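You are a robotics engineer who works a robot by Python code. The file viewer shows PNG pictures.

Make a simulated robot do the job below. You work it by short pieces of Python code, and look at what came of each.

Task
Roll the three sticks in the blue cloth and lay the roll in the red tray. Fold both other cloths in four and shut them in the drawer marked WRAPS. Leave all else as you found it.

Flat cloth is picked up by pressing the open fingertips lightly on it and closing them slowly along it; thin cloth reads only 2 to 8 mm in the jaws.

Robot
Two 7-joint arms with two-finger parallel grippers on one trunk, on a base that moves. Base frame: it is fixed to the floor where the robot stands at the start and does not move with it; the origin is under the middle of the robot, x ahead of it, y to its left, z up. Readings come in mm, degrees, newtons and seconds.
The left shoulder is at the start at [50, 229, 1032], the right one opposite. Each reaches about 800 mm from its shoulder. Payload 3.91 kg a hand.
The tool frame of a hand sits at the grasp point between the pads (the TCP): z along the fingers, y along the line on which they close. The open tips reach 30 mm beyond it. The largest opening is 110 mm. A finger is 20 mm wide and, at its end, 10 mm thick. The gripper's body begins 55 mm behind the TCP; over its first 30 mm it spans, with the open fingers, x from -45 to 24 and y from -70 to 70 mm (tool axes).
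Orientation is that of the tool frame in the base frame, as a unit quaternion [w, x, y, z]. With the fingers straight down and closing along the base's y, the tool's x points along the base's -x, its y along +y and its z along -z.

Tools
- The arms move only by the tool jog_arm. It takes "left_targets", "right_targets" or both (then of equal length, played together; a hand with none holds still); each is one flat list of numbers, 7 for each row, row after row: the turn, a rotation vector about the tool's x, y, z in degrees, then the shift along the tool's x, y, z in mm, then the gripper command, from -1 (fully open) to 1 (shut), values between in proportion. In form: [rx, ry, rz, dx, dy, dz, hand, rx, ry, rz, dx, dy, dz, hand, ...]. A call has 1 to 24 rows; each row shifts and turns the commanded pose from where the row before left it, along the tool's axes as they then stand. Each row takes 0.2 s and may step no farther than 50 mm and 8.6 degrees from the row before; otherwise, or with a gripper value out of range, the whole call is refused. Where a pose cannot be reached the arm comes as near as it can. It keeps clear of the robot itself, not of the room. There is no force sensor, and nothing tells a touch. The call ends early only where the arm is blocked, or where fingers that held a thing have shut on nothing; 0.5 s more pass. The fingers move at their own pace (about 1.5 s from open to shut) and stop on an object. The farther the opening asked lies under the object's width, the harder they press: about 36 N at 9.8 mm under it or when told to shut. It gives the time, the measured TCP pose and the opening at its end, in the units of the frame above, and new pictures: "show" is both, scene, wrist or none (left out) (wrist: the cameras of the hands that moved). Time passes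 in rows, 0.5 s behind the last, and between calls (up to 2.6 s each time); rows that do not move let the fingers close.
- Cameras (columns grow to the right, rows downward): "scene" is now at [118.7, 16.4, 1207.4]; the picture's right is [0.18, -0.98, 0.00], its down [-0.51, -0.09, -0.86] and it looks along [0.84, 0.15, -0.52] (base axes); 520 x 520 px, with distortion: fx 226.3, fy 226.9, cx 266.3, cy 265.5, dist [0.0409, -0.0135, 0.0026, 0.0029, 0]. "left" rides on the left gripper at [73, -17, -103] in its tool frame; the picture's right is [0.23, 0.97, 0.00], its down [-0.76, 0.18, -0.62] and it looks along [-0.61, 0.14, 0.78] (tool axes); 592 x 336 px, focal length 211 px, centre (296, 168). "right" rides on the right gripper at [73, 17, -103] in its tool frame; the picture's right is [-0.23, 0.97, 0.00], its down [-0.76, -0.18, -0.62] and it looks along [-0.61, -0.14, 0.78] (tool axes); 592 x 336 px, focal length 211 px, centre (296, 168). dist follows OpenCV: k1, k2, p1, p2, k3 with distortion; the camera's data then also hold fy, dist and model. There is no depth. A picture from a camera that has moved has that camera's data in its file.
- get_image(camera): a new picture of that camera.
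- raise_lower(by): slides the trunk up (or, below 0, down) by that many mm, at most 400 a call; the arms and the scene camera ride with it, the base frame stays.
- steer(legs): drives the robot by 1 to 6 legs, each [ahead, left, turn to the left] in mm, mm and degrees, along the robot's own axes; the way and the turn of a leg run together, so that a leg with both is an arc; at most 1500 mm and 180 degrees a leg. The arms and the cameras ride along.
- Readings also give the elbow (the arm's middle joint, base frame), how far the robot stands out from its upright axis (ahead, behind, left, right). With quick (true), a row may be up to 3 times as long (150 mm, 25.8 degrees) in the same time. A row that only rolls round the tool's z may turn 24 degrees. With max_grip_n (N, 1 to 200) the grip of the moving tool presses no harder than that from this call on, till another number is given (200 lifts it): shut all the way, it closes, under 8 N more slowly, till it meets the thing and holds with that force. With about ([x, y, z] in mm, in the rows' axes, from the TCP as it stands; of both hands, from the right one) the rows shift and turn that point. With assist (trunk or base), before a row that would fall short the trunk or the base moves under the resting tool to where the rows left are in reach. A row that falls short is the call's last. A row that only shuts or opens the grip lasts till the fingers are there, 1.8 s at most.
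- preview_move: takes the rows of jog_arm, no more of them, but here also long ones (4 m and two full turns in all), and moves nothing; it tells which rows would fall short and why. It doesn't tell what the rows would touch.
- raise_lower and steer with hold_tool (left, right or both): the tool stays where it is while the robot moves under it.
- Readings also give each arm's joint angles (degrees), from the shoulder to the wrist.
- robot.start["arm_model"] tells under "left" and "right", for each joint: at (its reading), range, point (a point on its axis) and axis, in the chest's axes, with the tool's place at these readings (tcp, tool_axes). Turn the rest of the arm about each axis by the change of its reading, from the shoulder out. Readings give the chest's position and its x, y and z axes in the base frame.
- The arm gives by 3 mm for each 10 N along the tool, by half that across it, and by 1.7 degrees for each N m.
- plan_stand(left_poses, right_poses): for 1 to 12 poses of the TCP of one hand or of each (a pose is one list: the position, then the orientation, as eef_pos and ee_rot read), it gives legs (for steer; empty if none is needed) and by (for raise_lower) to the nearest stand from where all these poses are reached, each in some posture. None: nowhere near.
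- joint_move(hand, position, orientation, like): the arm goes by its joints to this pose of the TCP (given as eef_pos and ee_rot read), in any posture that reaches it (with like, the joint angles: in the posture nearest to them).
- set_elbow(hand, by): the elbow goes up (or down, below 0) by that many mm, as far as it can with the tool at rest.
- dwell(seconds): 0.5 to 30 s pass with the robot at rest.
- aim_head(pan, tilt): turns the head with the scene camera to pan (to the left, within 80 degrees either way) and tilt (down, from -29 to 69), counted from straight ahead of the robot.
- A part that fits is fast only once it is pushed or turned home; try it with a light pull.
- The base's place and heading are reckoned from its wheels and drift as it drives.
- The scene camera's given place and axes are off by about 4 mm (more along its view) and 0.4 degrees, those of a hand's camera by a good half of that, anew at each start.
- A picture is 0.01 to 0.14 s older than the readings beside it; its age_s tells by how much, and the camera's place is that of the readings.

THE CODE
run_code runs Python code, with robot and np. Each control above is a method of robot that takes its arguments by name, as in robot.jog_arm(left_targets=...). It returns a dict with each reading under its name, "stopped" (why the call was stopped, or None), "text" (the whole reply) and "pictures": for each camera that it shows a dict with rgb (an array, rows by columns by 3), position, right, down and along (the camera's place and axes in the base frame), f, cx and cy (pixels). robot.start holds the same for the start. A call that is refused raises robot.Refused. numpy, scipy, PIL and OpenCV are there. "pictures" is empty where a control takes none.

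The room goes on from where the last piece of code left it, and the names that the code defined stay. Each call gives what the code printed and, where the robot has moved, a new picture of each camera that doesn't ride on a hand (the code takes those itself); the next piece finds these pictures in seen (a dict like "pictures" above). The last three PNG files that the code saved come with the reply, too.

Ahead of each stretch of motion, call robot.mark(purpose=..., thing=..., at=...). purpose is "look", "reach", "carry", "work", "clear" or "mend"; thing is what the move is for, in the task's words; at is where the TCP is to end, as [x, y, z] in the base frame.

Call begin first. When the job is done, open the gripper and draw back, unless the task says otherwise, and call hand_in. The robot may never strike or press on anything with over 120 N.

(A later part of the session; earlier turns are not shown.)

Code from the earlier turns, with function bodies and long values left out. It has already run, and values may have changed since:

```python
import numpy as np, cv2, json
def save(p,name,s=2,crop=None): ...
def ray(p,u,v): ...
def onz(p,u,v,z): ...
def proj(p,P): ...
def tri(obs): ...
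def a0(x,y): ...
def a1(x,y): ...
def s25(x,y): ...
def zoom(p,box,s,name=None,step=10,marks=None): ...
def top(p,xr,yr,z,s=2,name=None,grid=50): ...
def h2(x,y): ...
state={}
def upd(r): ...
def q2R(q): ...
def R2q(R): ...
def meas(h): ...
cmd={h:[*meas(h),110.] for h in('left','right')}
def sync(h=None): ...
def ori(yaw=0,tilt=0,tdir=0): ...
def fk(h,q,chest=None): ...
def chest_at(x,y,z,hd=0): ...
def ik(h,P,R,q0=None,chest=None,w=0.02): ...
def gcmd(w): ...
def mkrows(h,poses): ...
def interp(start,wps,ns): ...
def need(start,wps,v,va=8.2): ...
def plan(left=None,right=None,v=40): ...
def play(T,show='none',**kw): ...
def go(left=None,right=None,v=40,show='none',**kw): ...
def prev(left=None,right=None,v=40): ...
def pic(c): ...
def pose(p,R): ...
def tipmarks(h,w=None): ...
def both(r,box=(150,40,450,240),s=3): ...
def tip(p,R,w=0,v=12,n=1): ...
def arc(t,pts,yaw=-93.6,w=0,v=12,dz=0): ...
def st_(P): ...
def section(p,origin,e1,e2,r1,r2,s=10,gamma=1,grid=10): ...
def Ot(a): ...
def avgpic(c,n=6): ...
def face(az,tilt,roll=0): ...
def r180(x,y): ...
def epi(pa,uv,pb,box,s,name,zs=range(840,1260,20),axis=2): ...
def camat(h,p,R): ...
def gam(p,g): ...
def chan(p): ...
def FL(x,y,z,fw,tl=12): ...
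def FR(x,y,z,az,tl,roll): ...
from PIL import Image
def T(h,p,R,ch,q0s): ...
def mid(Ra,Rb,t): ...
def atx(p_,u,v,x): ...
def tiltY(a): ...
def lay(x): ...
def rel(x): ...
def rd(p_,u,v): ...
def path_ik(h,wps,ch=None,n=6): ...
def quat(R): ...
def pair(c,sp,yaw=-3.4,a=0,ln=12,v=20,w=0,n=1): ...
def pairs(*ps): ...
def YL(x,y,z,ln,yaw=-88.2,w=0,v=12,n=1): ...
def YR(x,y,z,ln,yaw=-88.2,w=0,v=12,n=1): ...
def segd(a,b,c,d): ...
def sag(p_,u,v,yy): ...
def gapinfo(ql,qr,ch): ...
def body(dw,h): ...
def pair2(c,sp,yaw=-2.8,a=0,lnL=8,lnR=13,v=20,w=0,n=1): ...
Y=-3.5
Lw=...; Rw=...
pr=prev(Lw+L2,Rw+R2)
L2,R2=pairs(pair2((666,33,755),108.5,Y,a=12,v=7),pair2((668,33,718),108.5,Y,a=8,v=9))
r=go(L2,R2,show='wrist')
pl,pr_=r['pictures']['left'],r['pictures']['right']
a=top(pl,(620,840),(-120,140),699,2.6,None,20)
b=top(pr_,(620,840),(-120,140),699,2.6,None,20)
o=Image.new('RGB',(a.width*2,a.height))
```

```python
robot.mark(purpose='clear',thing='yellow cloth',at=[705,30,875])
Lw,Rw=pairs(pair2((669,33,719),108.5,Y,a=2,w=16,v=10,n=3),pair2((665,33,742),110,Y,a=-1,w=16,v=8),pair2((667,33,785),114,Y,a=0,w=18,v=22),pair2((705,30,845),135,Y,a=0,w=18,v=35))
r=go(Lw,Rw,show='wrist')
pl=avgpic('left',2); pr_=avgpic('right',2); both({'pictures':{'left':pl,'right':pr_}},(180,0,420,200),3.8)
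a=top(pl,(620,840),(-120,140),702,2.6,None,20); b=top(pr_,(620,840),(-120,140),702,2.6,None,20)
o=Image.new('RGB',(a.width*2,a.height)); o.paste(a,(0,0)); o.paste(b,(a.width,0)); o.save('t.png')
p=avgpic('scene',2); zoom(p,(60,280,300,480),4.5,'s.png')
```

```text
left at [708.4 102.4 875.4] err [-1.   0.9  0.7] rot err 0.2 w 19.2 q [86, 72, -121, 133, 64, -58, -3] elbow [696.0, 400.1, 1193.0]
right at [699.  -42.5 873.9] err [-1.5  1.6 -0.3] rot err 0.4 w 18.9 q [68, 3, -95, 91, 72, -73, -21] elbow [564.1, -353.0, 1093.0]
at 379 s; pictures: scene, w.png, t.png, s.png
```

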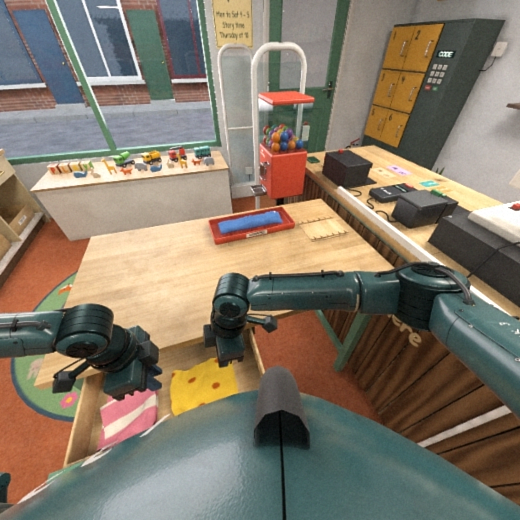

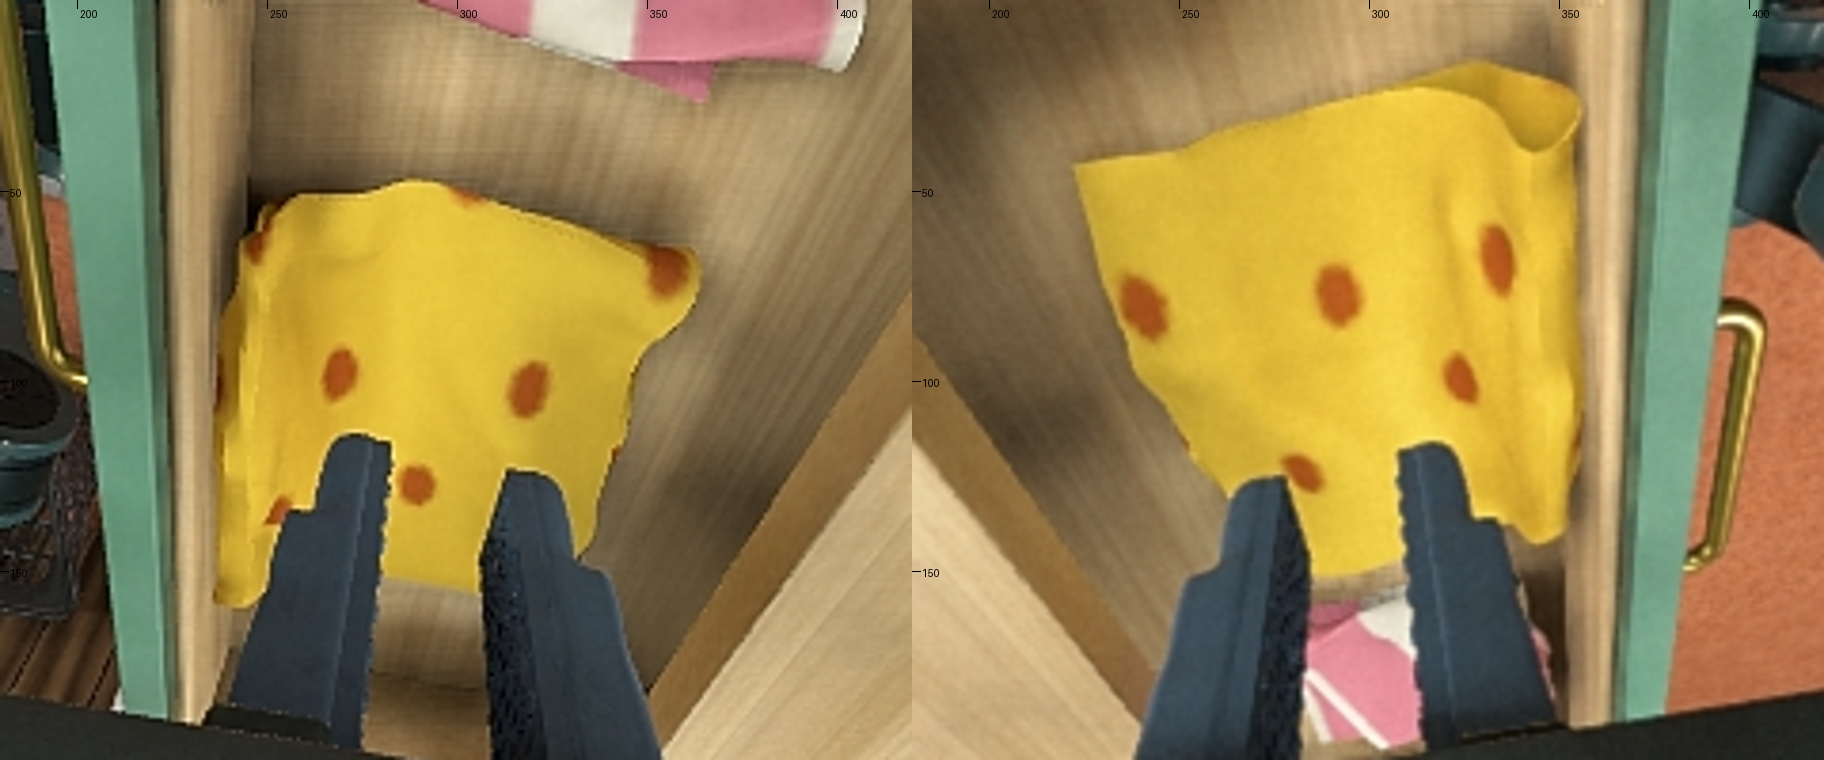

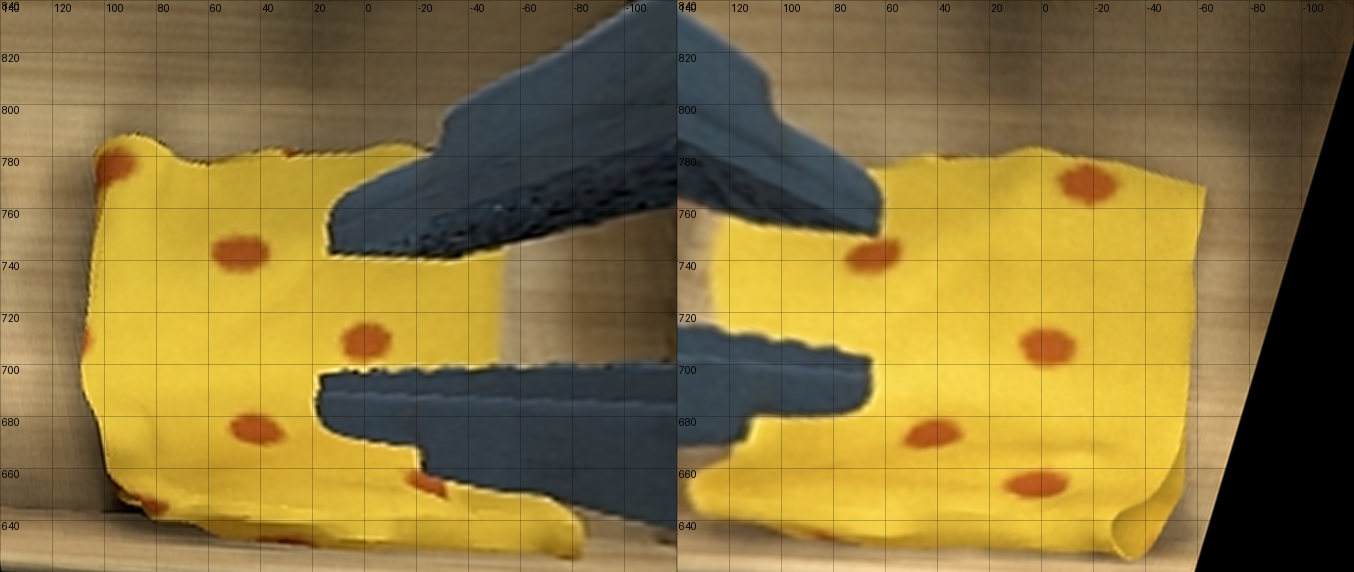

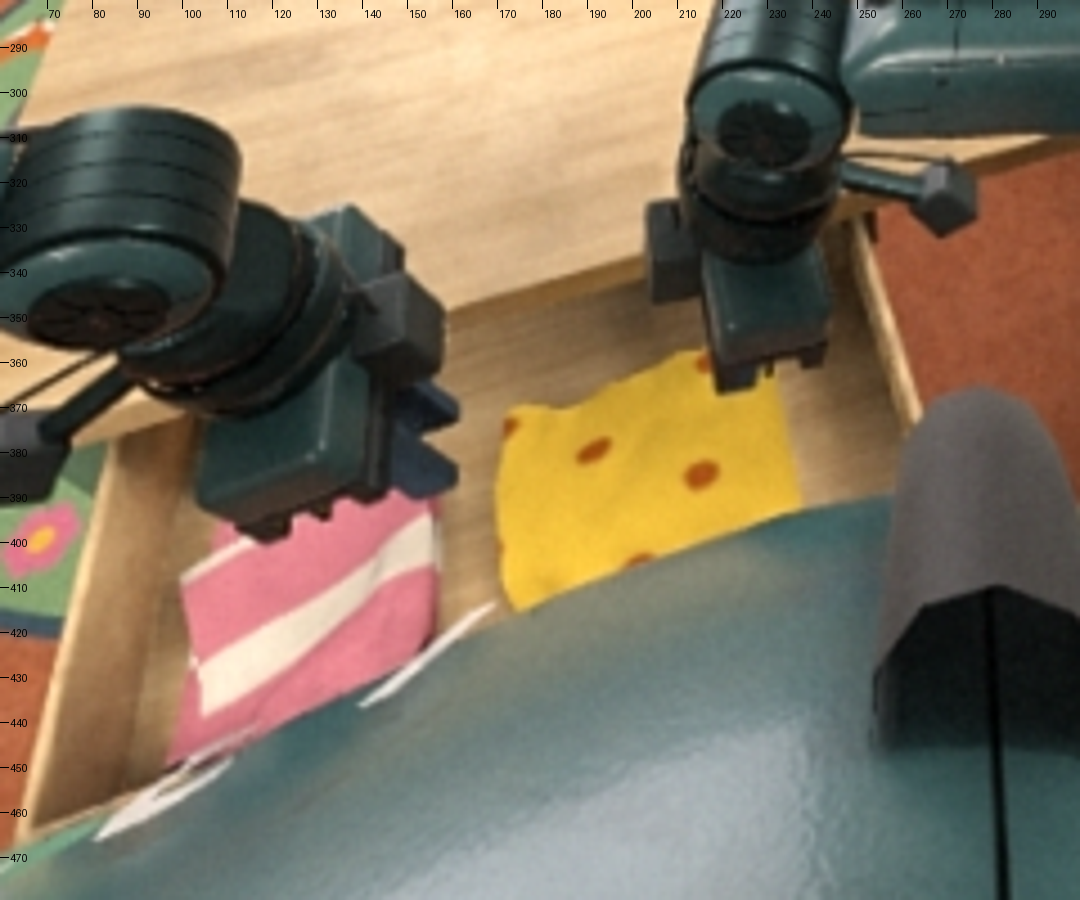

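```python
print('curl top',tri([(pl,243,158.5),(pr_,343,39)]),tri([(pl,237,156),(pr_,354,27)]))
print('dot mid',tri([(pl,269,98),(pr_,324,99)]),'dot2',tri([(pl,289.5,127),(pr_,292,77)]),'dot3',tri([(pl,319,102),(pr_,282,124)]),'dot4',tri([(pl,254,134),(pr_,334,68)]))
print('tube end',tri([(pl,355,70),(p,173,374)]))
```

```text
curl top (array([645.3, -43.6, 739.1]), [array([-0.4, -0. ]), array([-0.7,  0.2])]) (array([633.7, -47.8, 731.6]), [array([-0.9, -0. ]), array([-1.5,  0.3])])
dot mid (array([673.9,  41.3, 701.1]), [array([-0.7, -0.1]), array([-0.7,  0.1])]) dot2 (array([707.7,  -1.7, 699.5]), [array([-0.9, -0.2]), array([-1.1,  0.3])]) dot3 (array([740.1,  54.6, 713.9]), [array([-0.6, -0.2]), array([-0.5,  0.2])]) dot4 (array([656.9,  -8.6, 720.7]), [array([-1.3, -0.1]), array([-1.6,  0.3])])
tube end (array([774.5,  99. , 707.6]), [array([0.3, 0.3]), array([-0. ,  0.2])])
at 379 s; pictures: none, as the robot has not moved
```

```python
Of=ori(-3.5); Rp0=face(-27,68,0)
Lw=[tip((670,200,850),ori(-130,20,-60),10,40),tip((640,215,835),face(-45,40,0),0,40)]
Rw=[tip((700,-10,835),ori(40,6,60),50,30),tip((694,20,760),Of,74,30)]
ex_=[tip((692,20,703),Of,74,20),tip((725,18,699),Of,74,20)]
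pr=prev(Lw+[(None,None,None)]*2,Rw+ex_)
if 'every row' in pr['text']:
    robot.mark(purpose='reach',thing='yellow cloth',at=[692,20,731])
    r=go(Lw+[(None,None,None)]*2,Rw+[tip((692,20,712),Of,74,22),tip((692,20,699),Of,74,5)],show='wrist'); both(r,(0,0,592,260),1.55)
```

```text
24 rows; left hand would fall short: row 9, 11 (row 9: joint 4 at its end (1 is at the shoulder); short by 2.0 mm and 4.0 degrees; another posture of the arm reaches the last pose; with assist the robot looks for a place from which the rows are in reach)
right hand would fall short: row 24 (row 24: the arm would meet the robot's body; short by 17.0 mm and 0.0 degrees; the last pose is in reach with the trunk moved by -50.0 mm; with assist the robot looks for a place from which the rows are in reach)
at 379 s; pictures: scene
```

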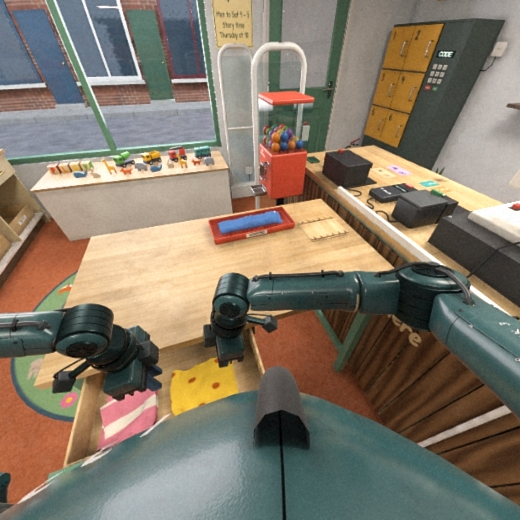

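```python
Of=ori(-3.5)
Lw=[tip((700,85,835),ori(-55,4,-90),45,30),tip((694,22,775),Of,74,30),tip((692,20,712),Of,74,22),tip((692,20,699),Of,74,5)]
Rw=[tip((690,-130,870),ori(80,12,80),30,35),tip((660,-215,885),ori(70,10,70),50,35),(None,None,None),(None,None,None)]
pr=prev(Lw+[tip((728,18,699),Of,74,20)],Rw+[(None,None,None)])
if 'every row' in pr['text']:
    robot.mark(purpose='reach',thing='yellow cloth',at=[692,20,729])
    r=go(Lw,Rw,show='wrist'); both(r,(0,0,592,260),1.55)
```

```text
20 rows; every row is in reach
left at [691.5  20.7 729.1] err [-0.5  0.7  0.1] rot err 0.2 w 74.1 q [59, 41, -112, 107, 50, -60, 102] elbow [744.0, 270.1, 1077.9]
right at [ 657.4 -217.4  914.9] err [-0.8  2.5  0.4] rot err 0.3 w 50.2 q [72, 35, -91, 114, 74, -77, -13] elbow [469.1, -489.1, 1129.3]
at 383 s; pictures: scene, w.png
```

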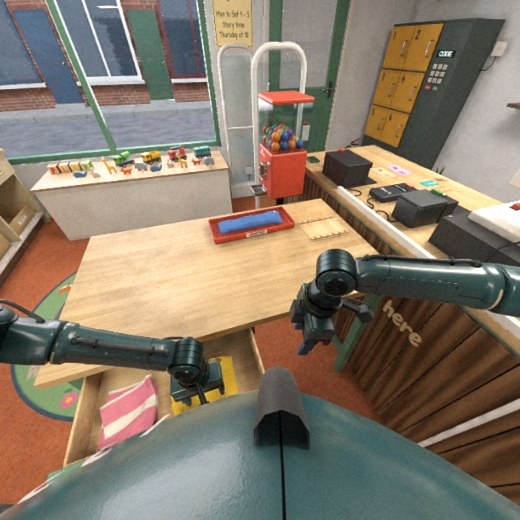

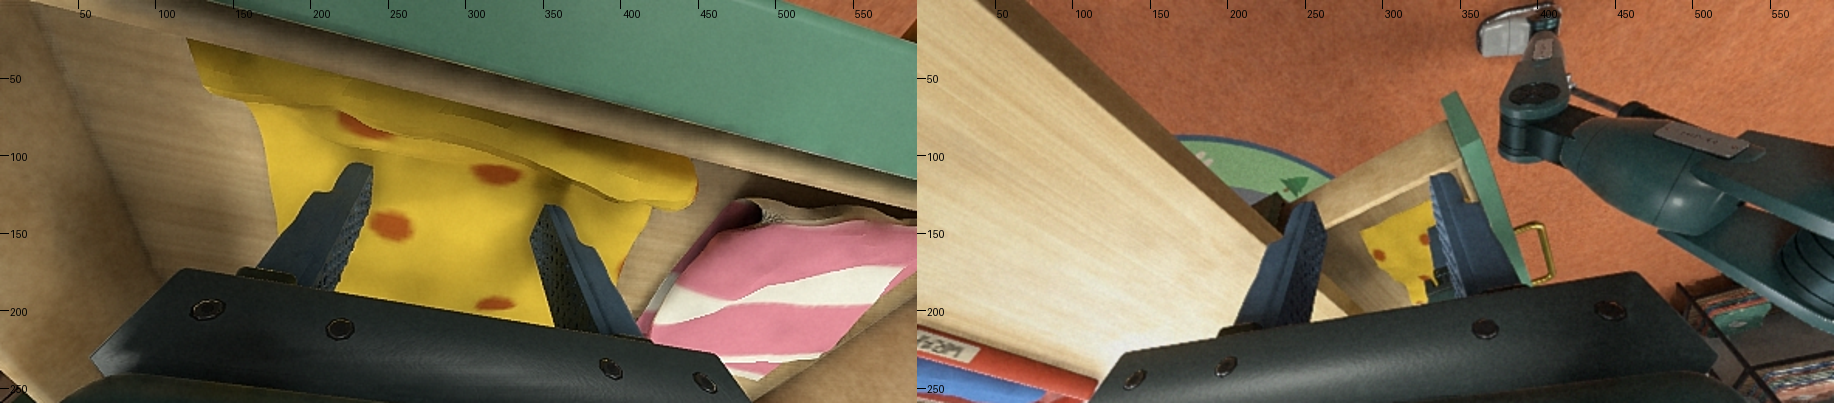

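```python
robot.mark(purpose='work',thing='yellow cloth',at=[728,18,724])
zt=699
for k in range(3):
    zt-=3
    r=go([tip((692,20,zt),Of,74,5)],None)
    if meas('left')[0][2]-cmd['left'][0][2]>1.2: break
print(zt)
if meas('left')[0][2]-cmd['left'][0][2]>1.2:
    r=go([tip((708,19,zt),Of,74,5)],None,show='wrist'); r['pictures']['right']=pic('right'); both(r,(0,0,592,260),1.55)
    p=avgpic('scene',2); zoom(p,(60,280,300,480),4.5,'s.png')
```

```text
left at [691.5  20.6 726.3] err [-0.5  0.6  0.3] rot err 0.3 w 74.1 q [59, 41, -112, 107, 50, -60, 102] elbow [744.0, 270.0, 1077.1]
left at [691.6  20.7 725.6] err [-0.4  0.7  2.6] rot err 0.3 w 74.1 q [59, 41, -112, 107, 50, -60, 102] elbow [743.9, 270.0, 1076.2]
693
left at [706.4  18.6 725.9] err [-1.6 -0.4  2.9] rot err 0.4 w 74.1 q [60, 41, -112, 104, 52, -59, 99] elbow [745.1, 269.0, 1079.0]
at 386 s; pictures: scene, w.png, s.png
```

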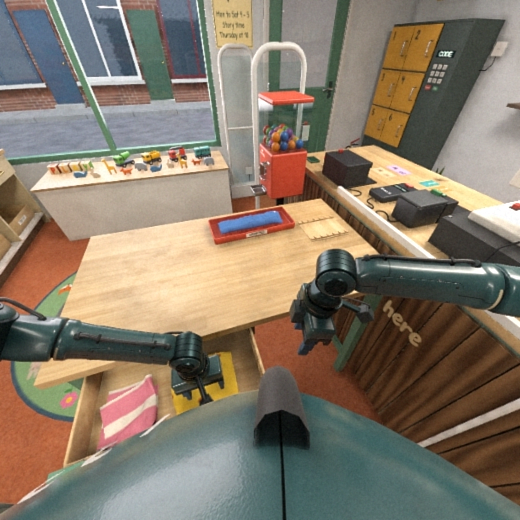

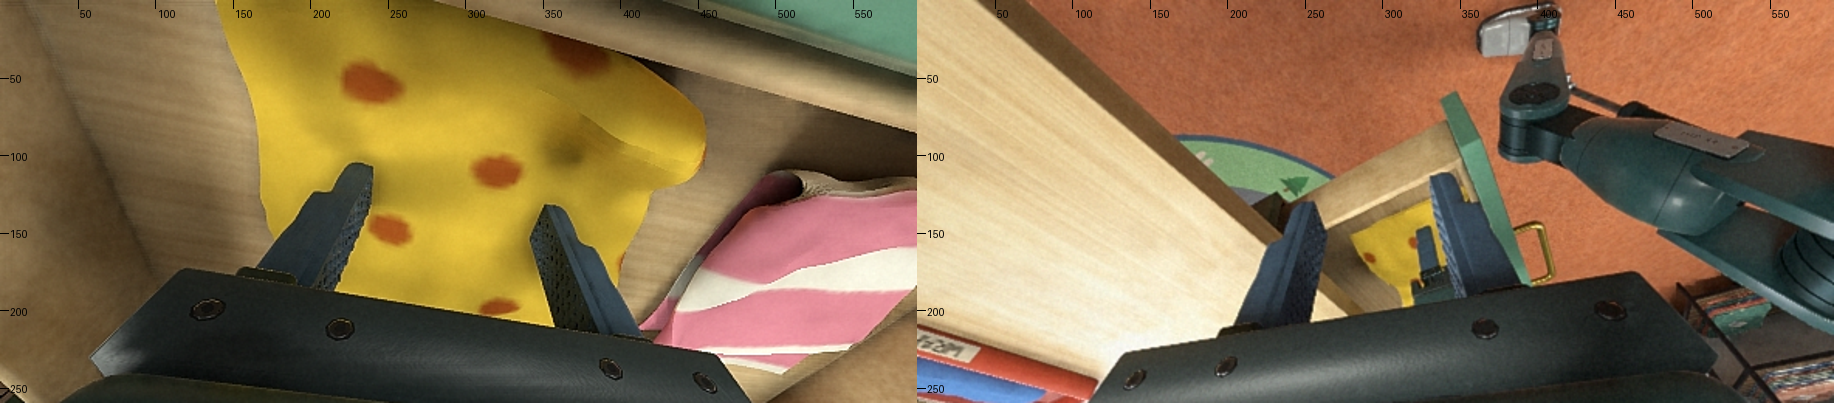

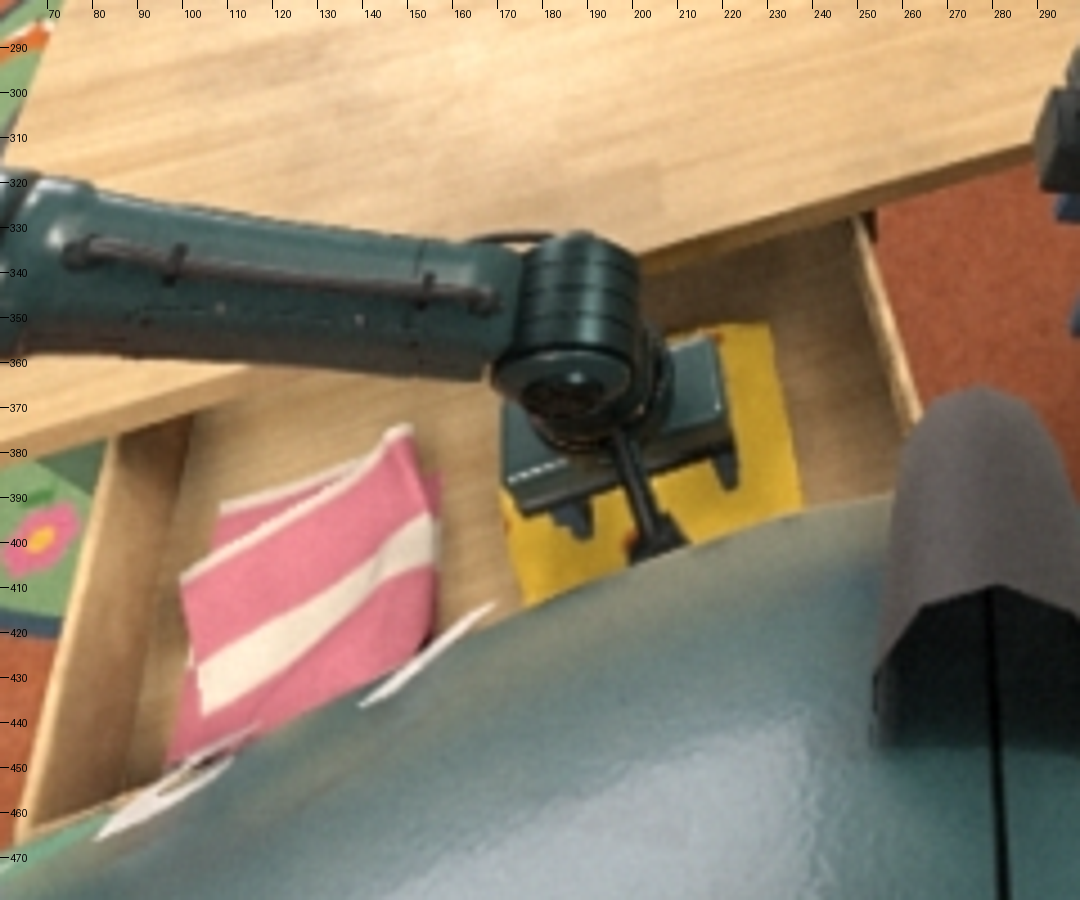

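```python
r=go([tip((724,18,zt+.5),Of,74,5),tip((724,18,712),Of,74,8),tip((700,35,790),Of,74,30)],None,show='wrist')
pl=avgpic('left',2); pr_=avgpic('right',2); zoom(pl,(100,0,500,260),3.5,'w.png',50); zoom(pr_,(250,90,400,220),7,'a.png')
top(pl,(620,840),(-120,320),702,2.6,'t.png',20)
```

```text
left at [699.5  35.8 820.7] err [-0.5  0.8  0.7] rot err 0.4 w 74.1 q [69, 50, -109, 122, 57, -69, 100] elbow [749.1, 308.0, 1128.0]
at 388 s; pictures: scene, w.png, a.png, t.png
```

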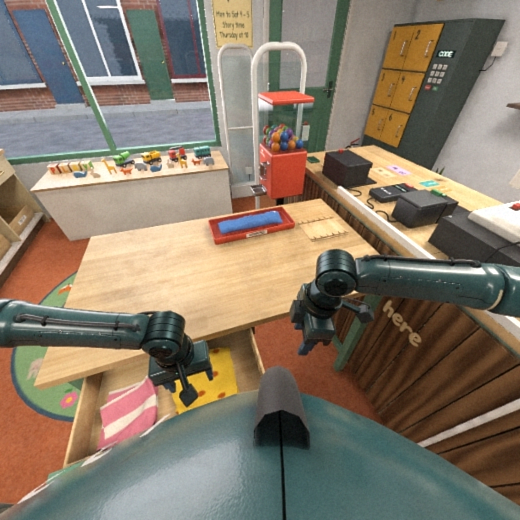

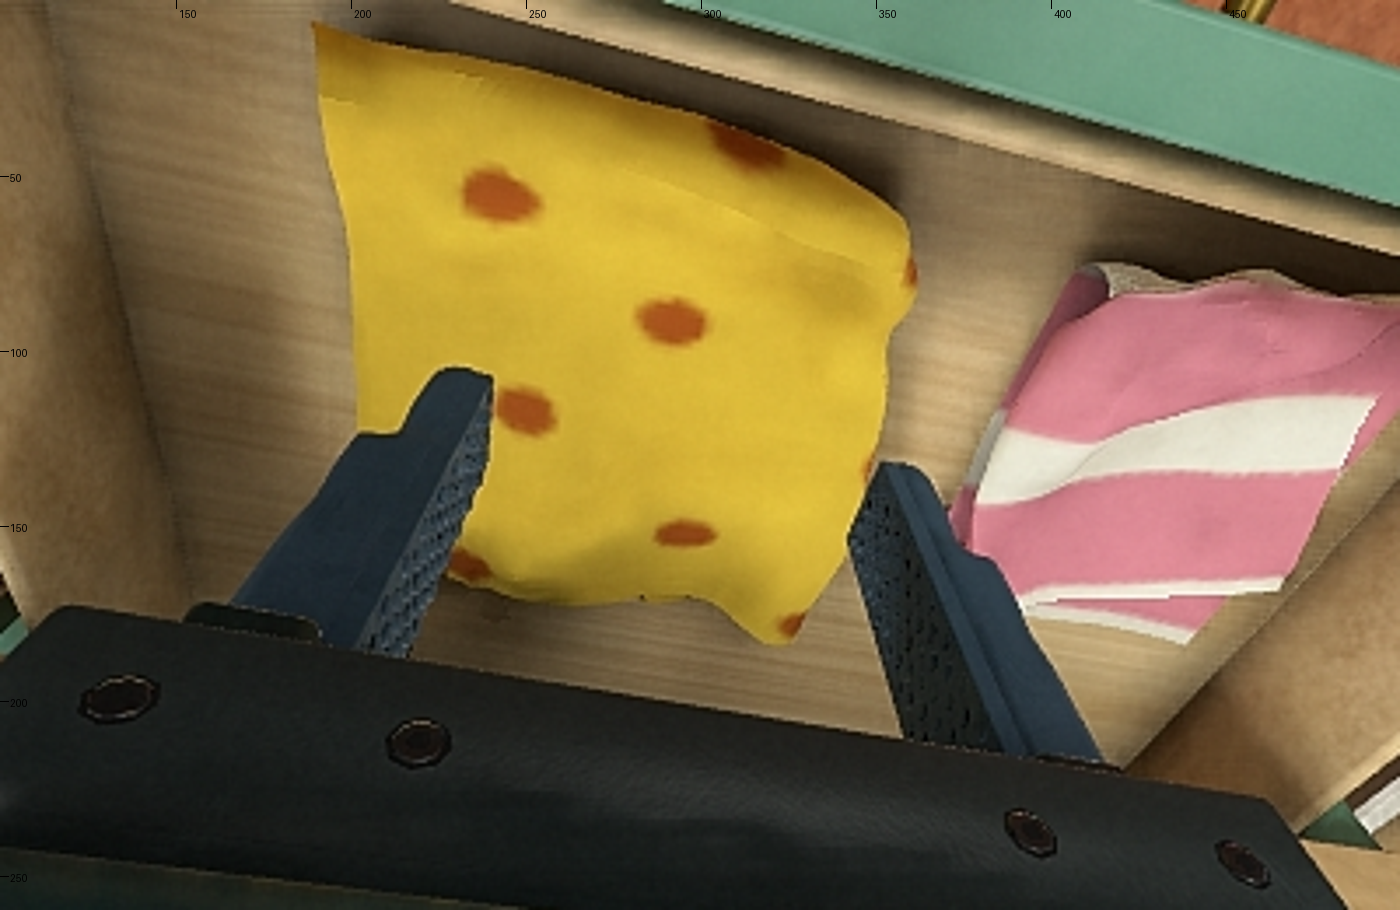

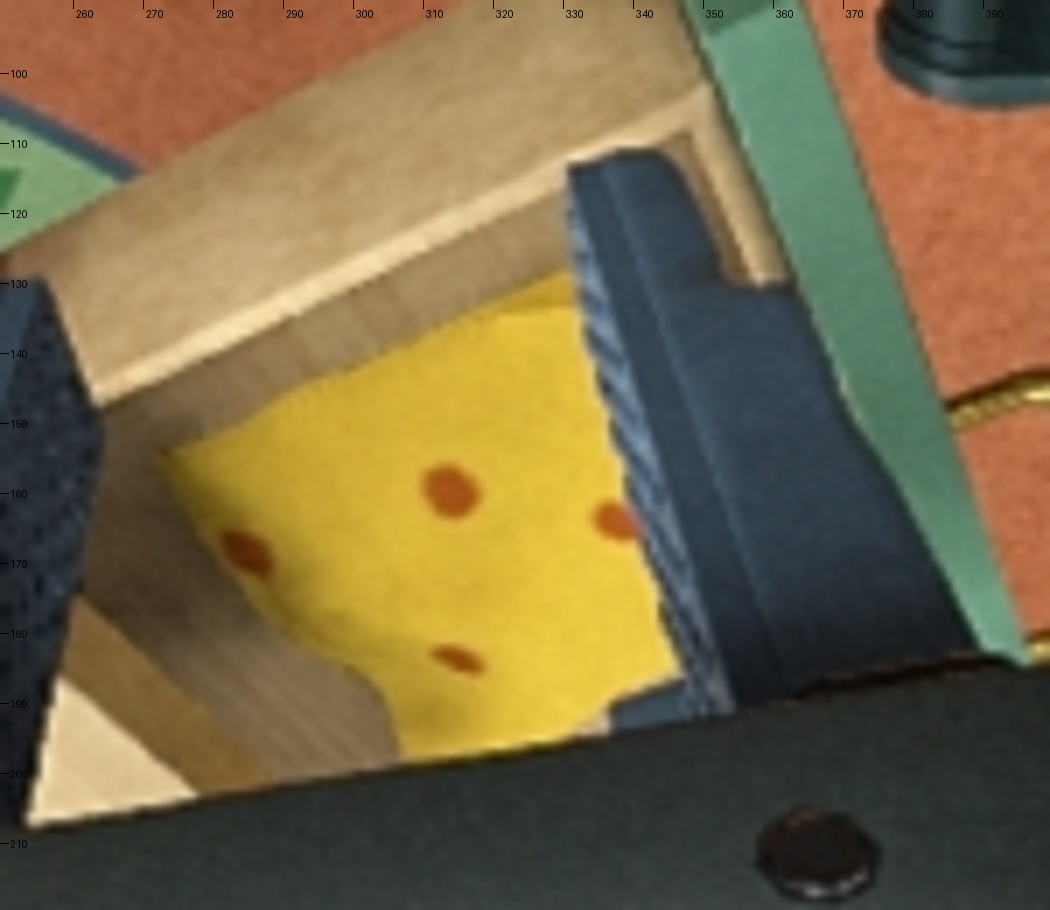

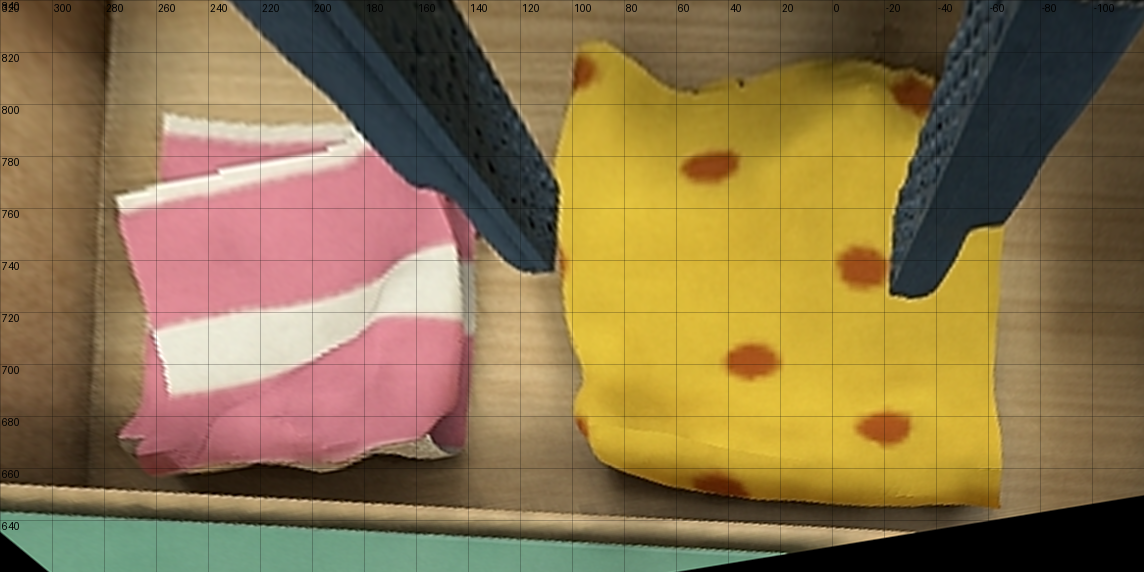

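```python
def FP(az,tl): return face(az,tl,180)
for yp,az in ((200,-30),(215,-35),(230,-35)):
    Lw=[tip((700,130,802),FP(-15,12),30,35),tip((660,265,802),FP(-30,38),0,35),tip((598,262,796),FP(az-5,55),0,28),tip((596,yp+10,724),FP(az,68),0,25)]
    push=[tip((700,yp+4,722),FP(az+3,68),0,25),tip((835,yp-4,722),FP(-24,70),0,25)]
    pr=prev(Lw+push,None)
    if 'every row' in pr['text']: break
print(yp,az); path_ik('left',Lw+push)
```

```text
26 rows; every row is in reach
200 -30
left [694. 132. 831.] [  68.   72. -118.  136.   33.  -64.   90.] 0.0 elbow [ 685.  405. 1160.]
left [644. 274. 826.] [  60.  106. -143.  131.  -57.  -33.  120.] 0.0 elbow [ 529.  484. 1235.]
left [578. 276. 813.] [  33.   83. -146.  119.  -86.  -77.  142.] 0.0 elbow [ 612.  454. 1160.]
left [572. 224. 735.] [  18.   54. -134.   98.  -75.  -99.  144.] 0.0 elbow [ 615.  384. 1023.]
left [675. 217. 733.] [  30.   60. -132.   99.  -69.  -86.  148.] 0.0 elbow [ 648.  390. 1059.]
left [809. 207. 732.] [  42.   61. -127.   90.  -63.  -70.  155.] 0.0 elbow [ 675.  379. 1080.]
at 388 s; pictures: scene
```

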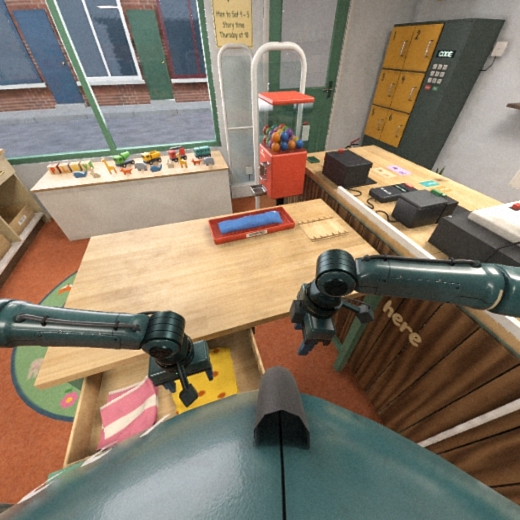

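```python
robot.mark(purpose='reach',thing='drawer marked WRAPS',at=[572,224,735])
r=go(Lw,None,show='wrist'); zoom(r['pictures']['left'],(0,0,592,336),2,'a.png',50)
if not r['stopped']:
    robot.mark(purpose='work',thing='drawer marked WRAPS',at=[795,208,732])
    r=go([tip((622,208,722),FP(-30,68),0,9),tip((700,204,722),FP(-27,68),0,18),tip((795,198,722),FP(-24,70),0,18)],None,show='wrist')
    zoom(r['pictures']['left'],(0,0,592,336),2,'w.png',50)
    p=avgpic('scene',2); zoom(p,(20,270,300,470),4,'s.png')
    P,R=meas('left'); print('tips',P+R.apply([0,0,30]))
```

```text
left at [571.7 224.6 735.2] err [-0.2  0.7 -0. ] rot err 0.2 w 0.0 q [6, 59, -119, 98, -81, -92, 142] elbow [589.2, 409.0, 1033.8]
left at [761.1 210.8 734. ] err [-8.1  1.3  1.7] rot err 0.7 w 0.0 q [26, 64, -111, 95, -70, -70, 150] elbow [639.9, 404.9, 1071.8]
tips [786.7 199.  723.7]
at 395 s; pictures: scene, a.png, w.png, s.png
```

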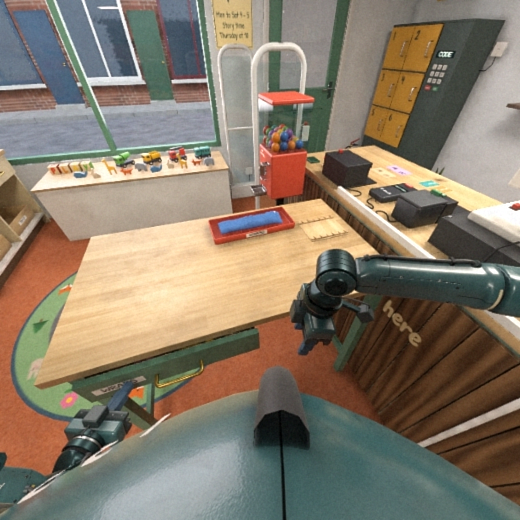

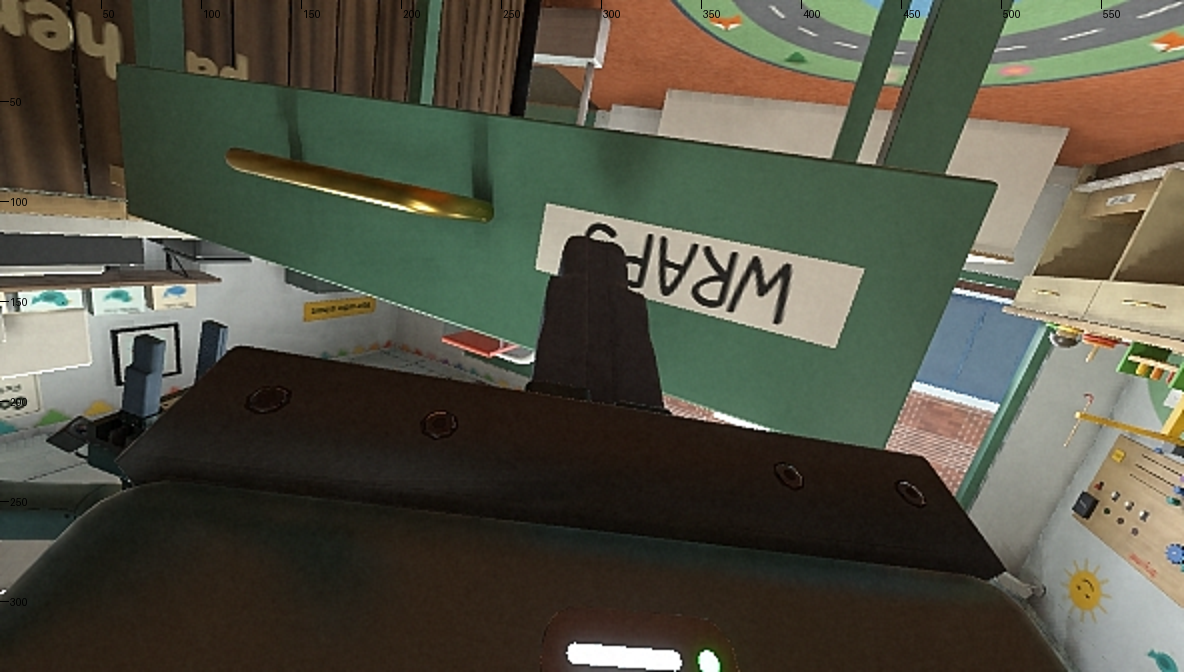

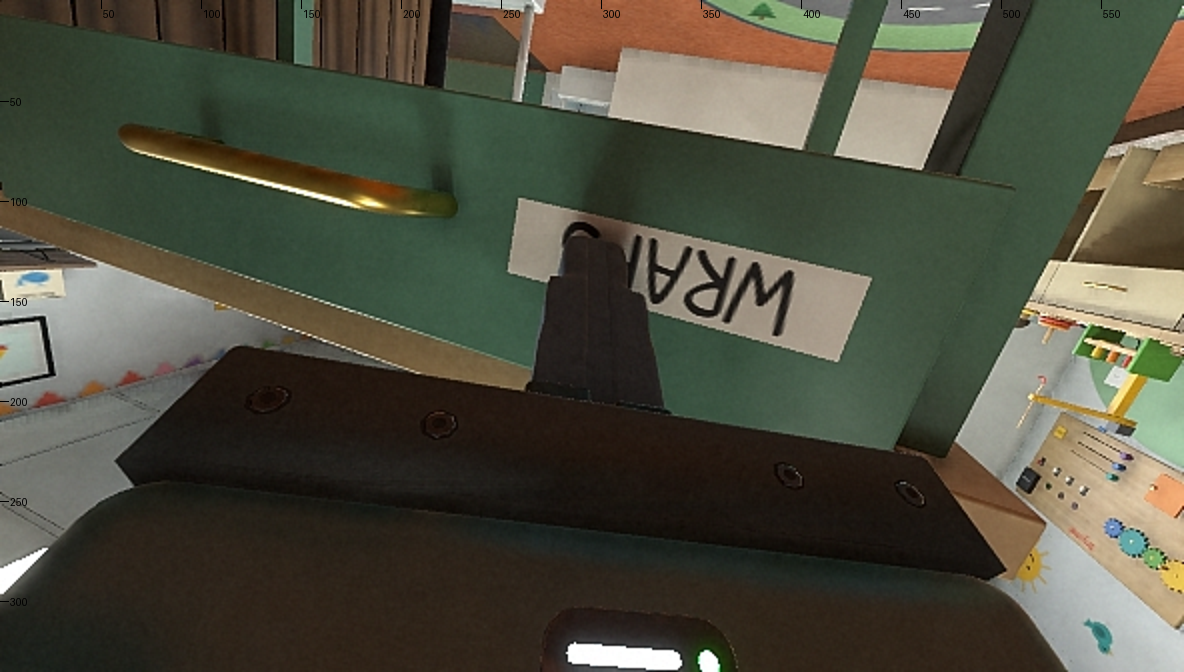

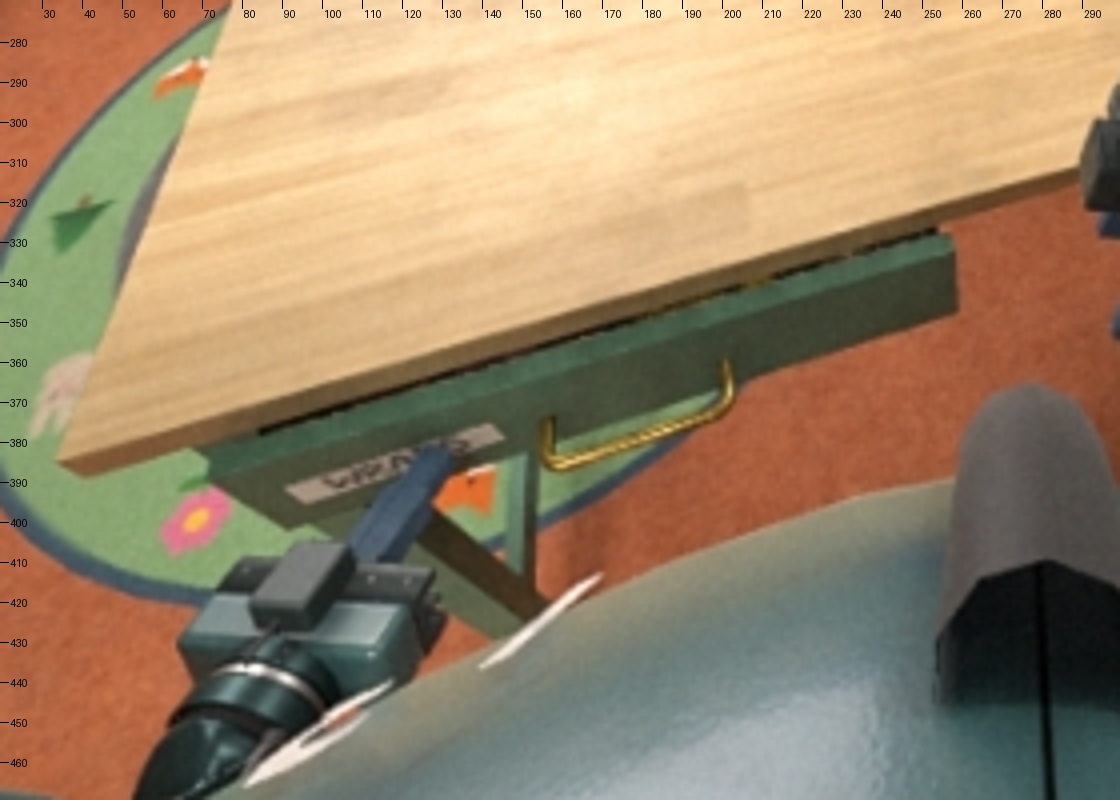

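```python
def tx():
    P,R=meas('left'); return (P+R.apply([0,0,30]))[0]
xc=826; r=go([tip((xc,196.5,722),FP(-24,70),0,9)],None); last=tx(); print(xc,last)
while xc<846 and not r['stopped']:
    xc+=5; r=go([tip((xc,196.3,722),FP(-24,70),0,5)],None); now=tx(); print(xc,now)
    if now-last<1.5 or xc-now>15: break
    last=now
pl=pic('left'); zoom(pl,(0,0,592,336),2,'w.png',50)
p=avgpic('scene',2); zoom(p,(20,270,300,470),4,'s.png')
```

```text
left at [792.  209.2 733.9] err [-8.2  1.2  1.6] rot err 0.6 w 0.0 q [28, 64, -110, 92, -70, -66, 152] elbow [645.0, 402.0, 1074.9]
826 817.6135195591031
left at [794.3 209.1 734.1] err [-10.9   1.3   1.8] rot err 0.8 w 0.0 q [28, 64, -109, 92, -70, -65, 152] elbow [646.0, 402.0, 1074.9]
831 819.860974536567
left at [794.4 209.2 734.2] err [-15.8   1.4   1.9] rot err 1.0 w 0.0 q [28, 64, -109, 92, -70, -65, 152] elbow [646.0, 402.0, 1074.9]
836 819.9081013261081
at 397 s; pictures: scene, w.png, s.png
```

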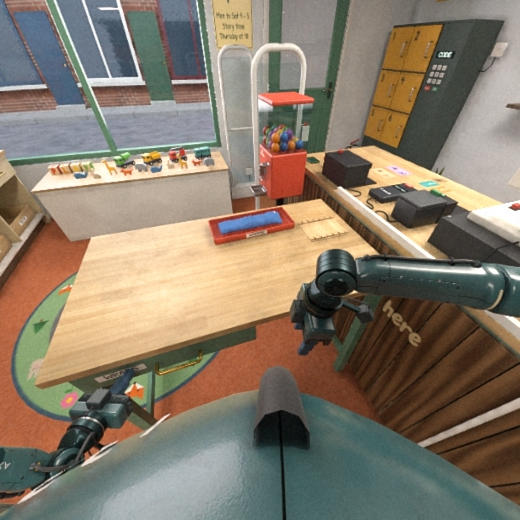

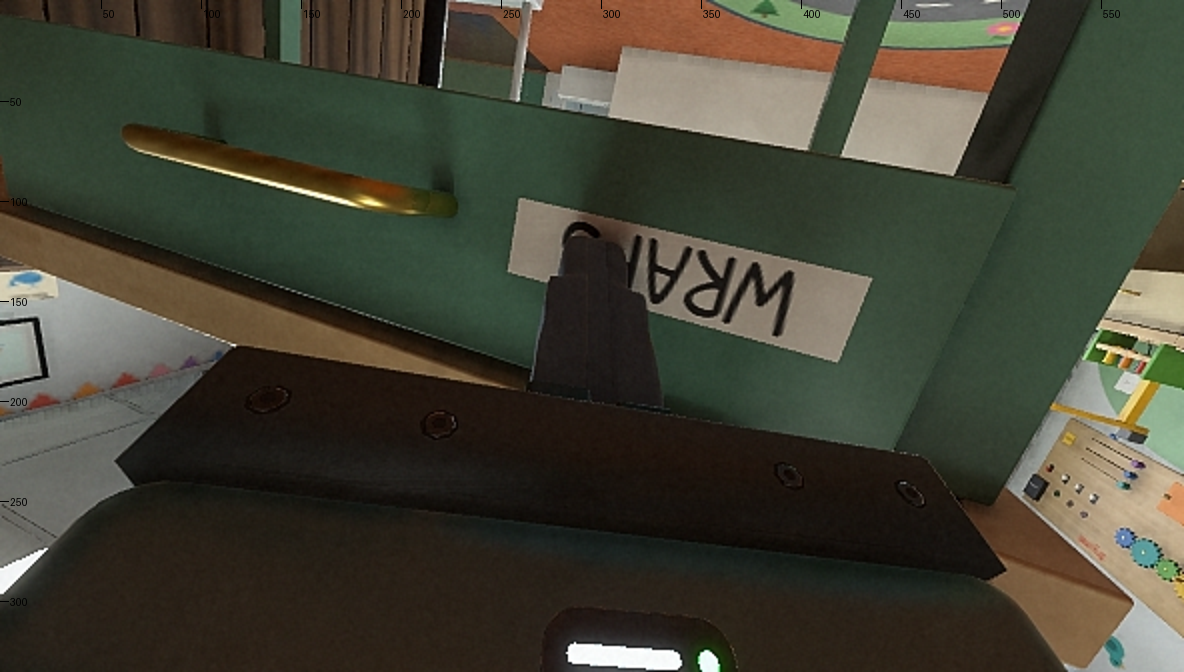

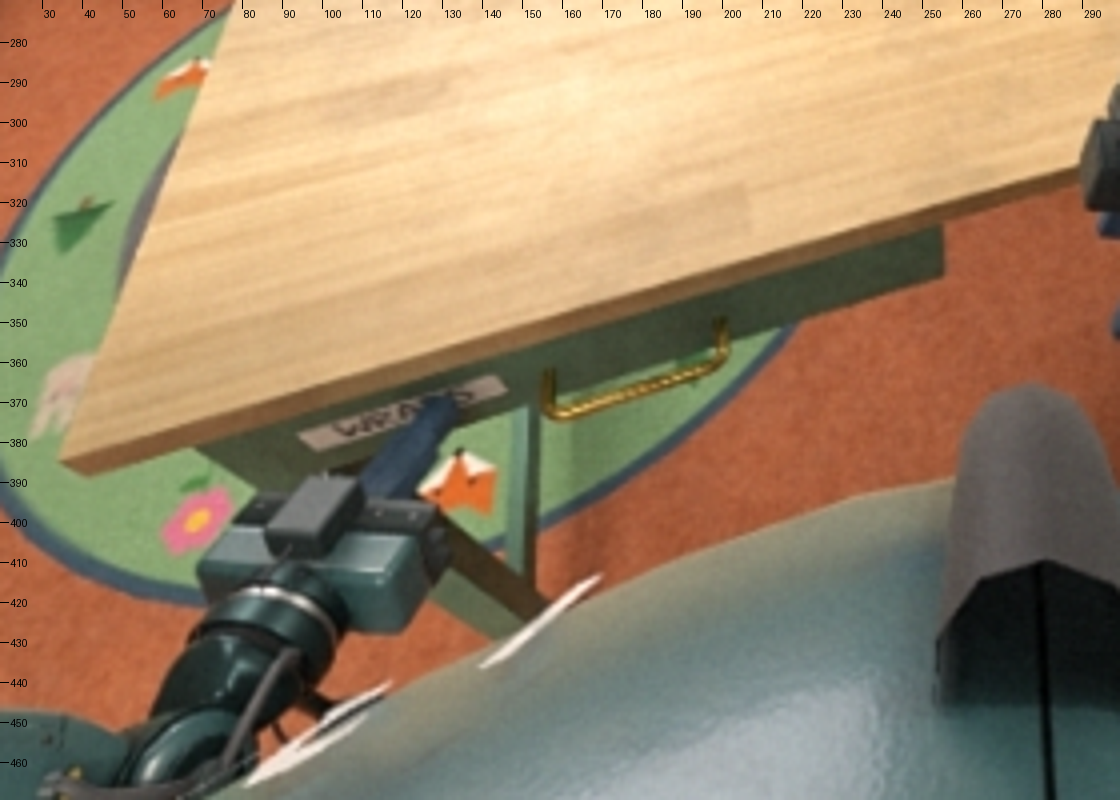

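```python
robot.mark(purpose='clear',thing='drawer marked WRAPS',at=[650,235,790])
r=go([tip((785,202,724),FP(-24,70),20,25),tip((675,225,775),FP(-26,62),110,35),(None,None,110,10,2)],[(None,None,70),(None,None,110),(None,None,110,10,2)])
p=avgpic('scene',3); zoom(p,(20,180,420,470),3,'s.png'); zoom(p,(195,190,365,260),8,'t.png')
print(np.round(onz(p,158.5,373,714)),np.round(onz(p,200,359.5,714)),state['left_width'],state['right_width'])
```

```text
left at [650.8 238.  789.7] err [-0.4  1.4  0.6] rot err 0.3 w 110.0 q [18, 77, -116, 116, -75, -76, 140] elbow [613.0, 443.8, 1123.0]
right at [ 657.1 -217.9  914.8] err [-1.1  2.   0.3] rot err 0.3 w 109.7 q [72, 35, -91, 114, 74, -76, -13] elbow [467.9, -490.0, 1129.0]
[789. 134. 714.] [785.  22. 714.] 110.0 109.7
at 399 s; pictures: scene, s.png, t.png
```

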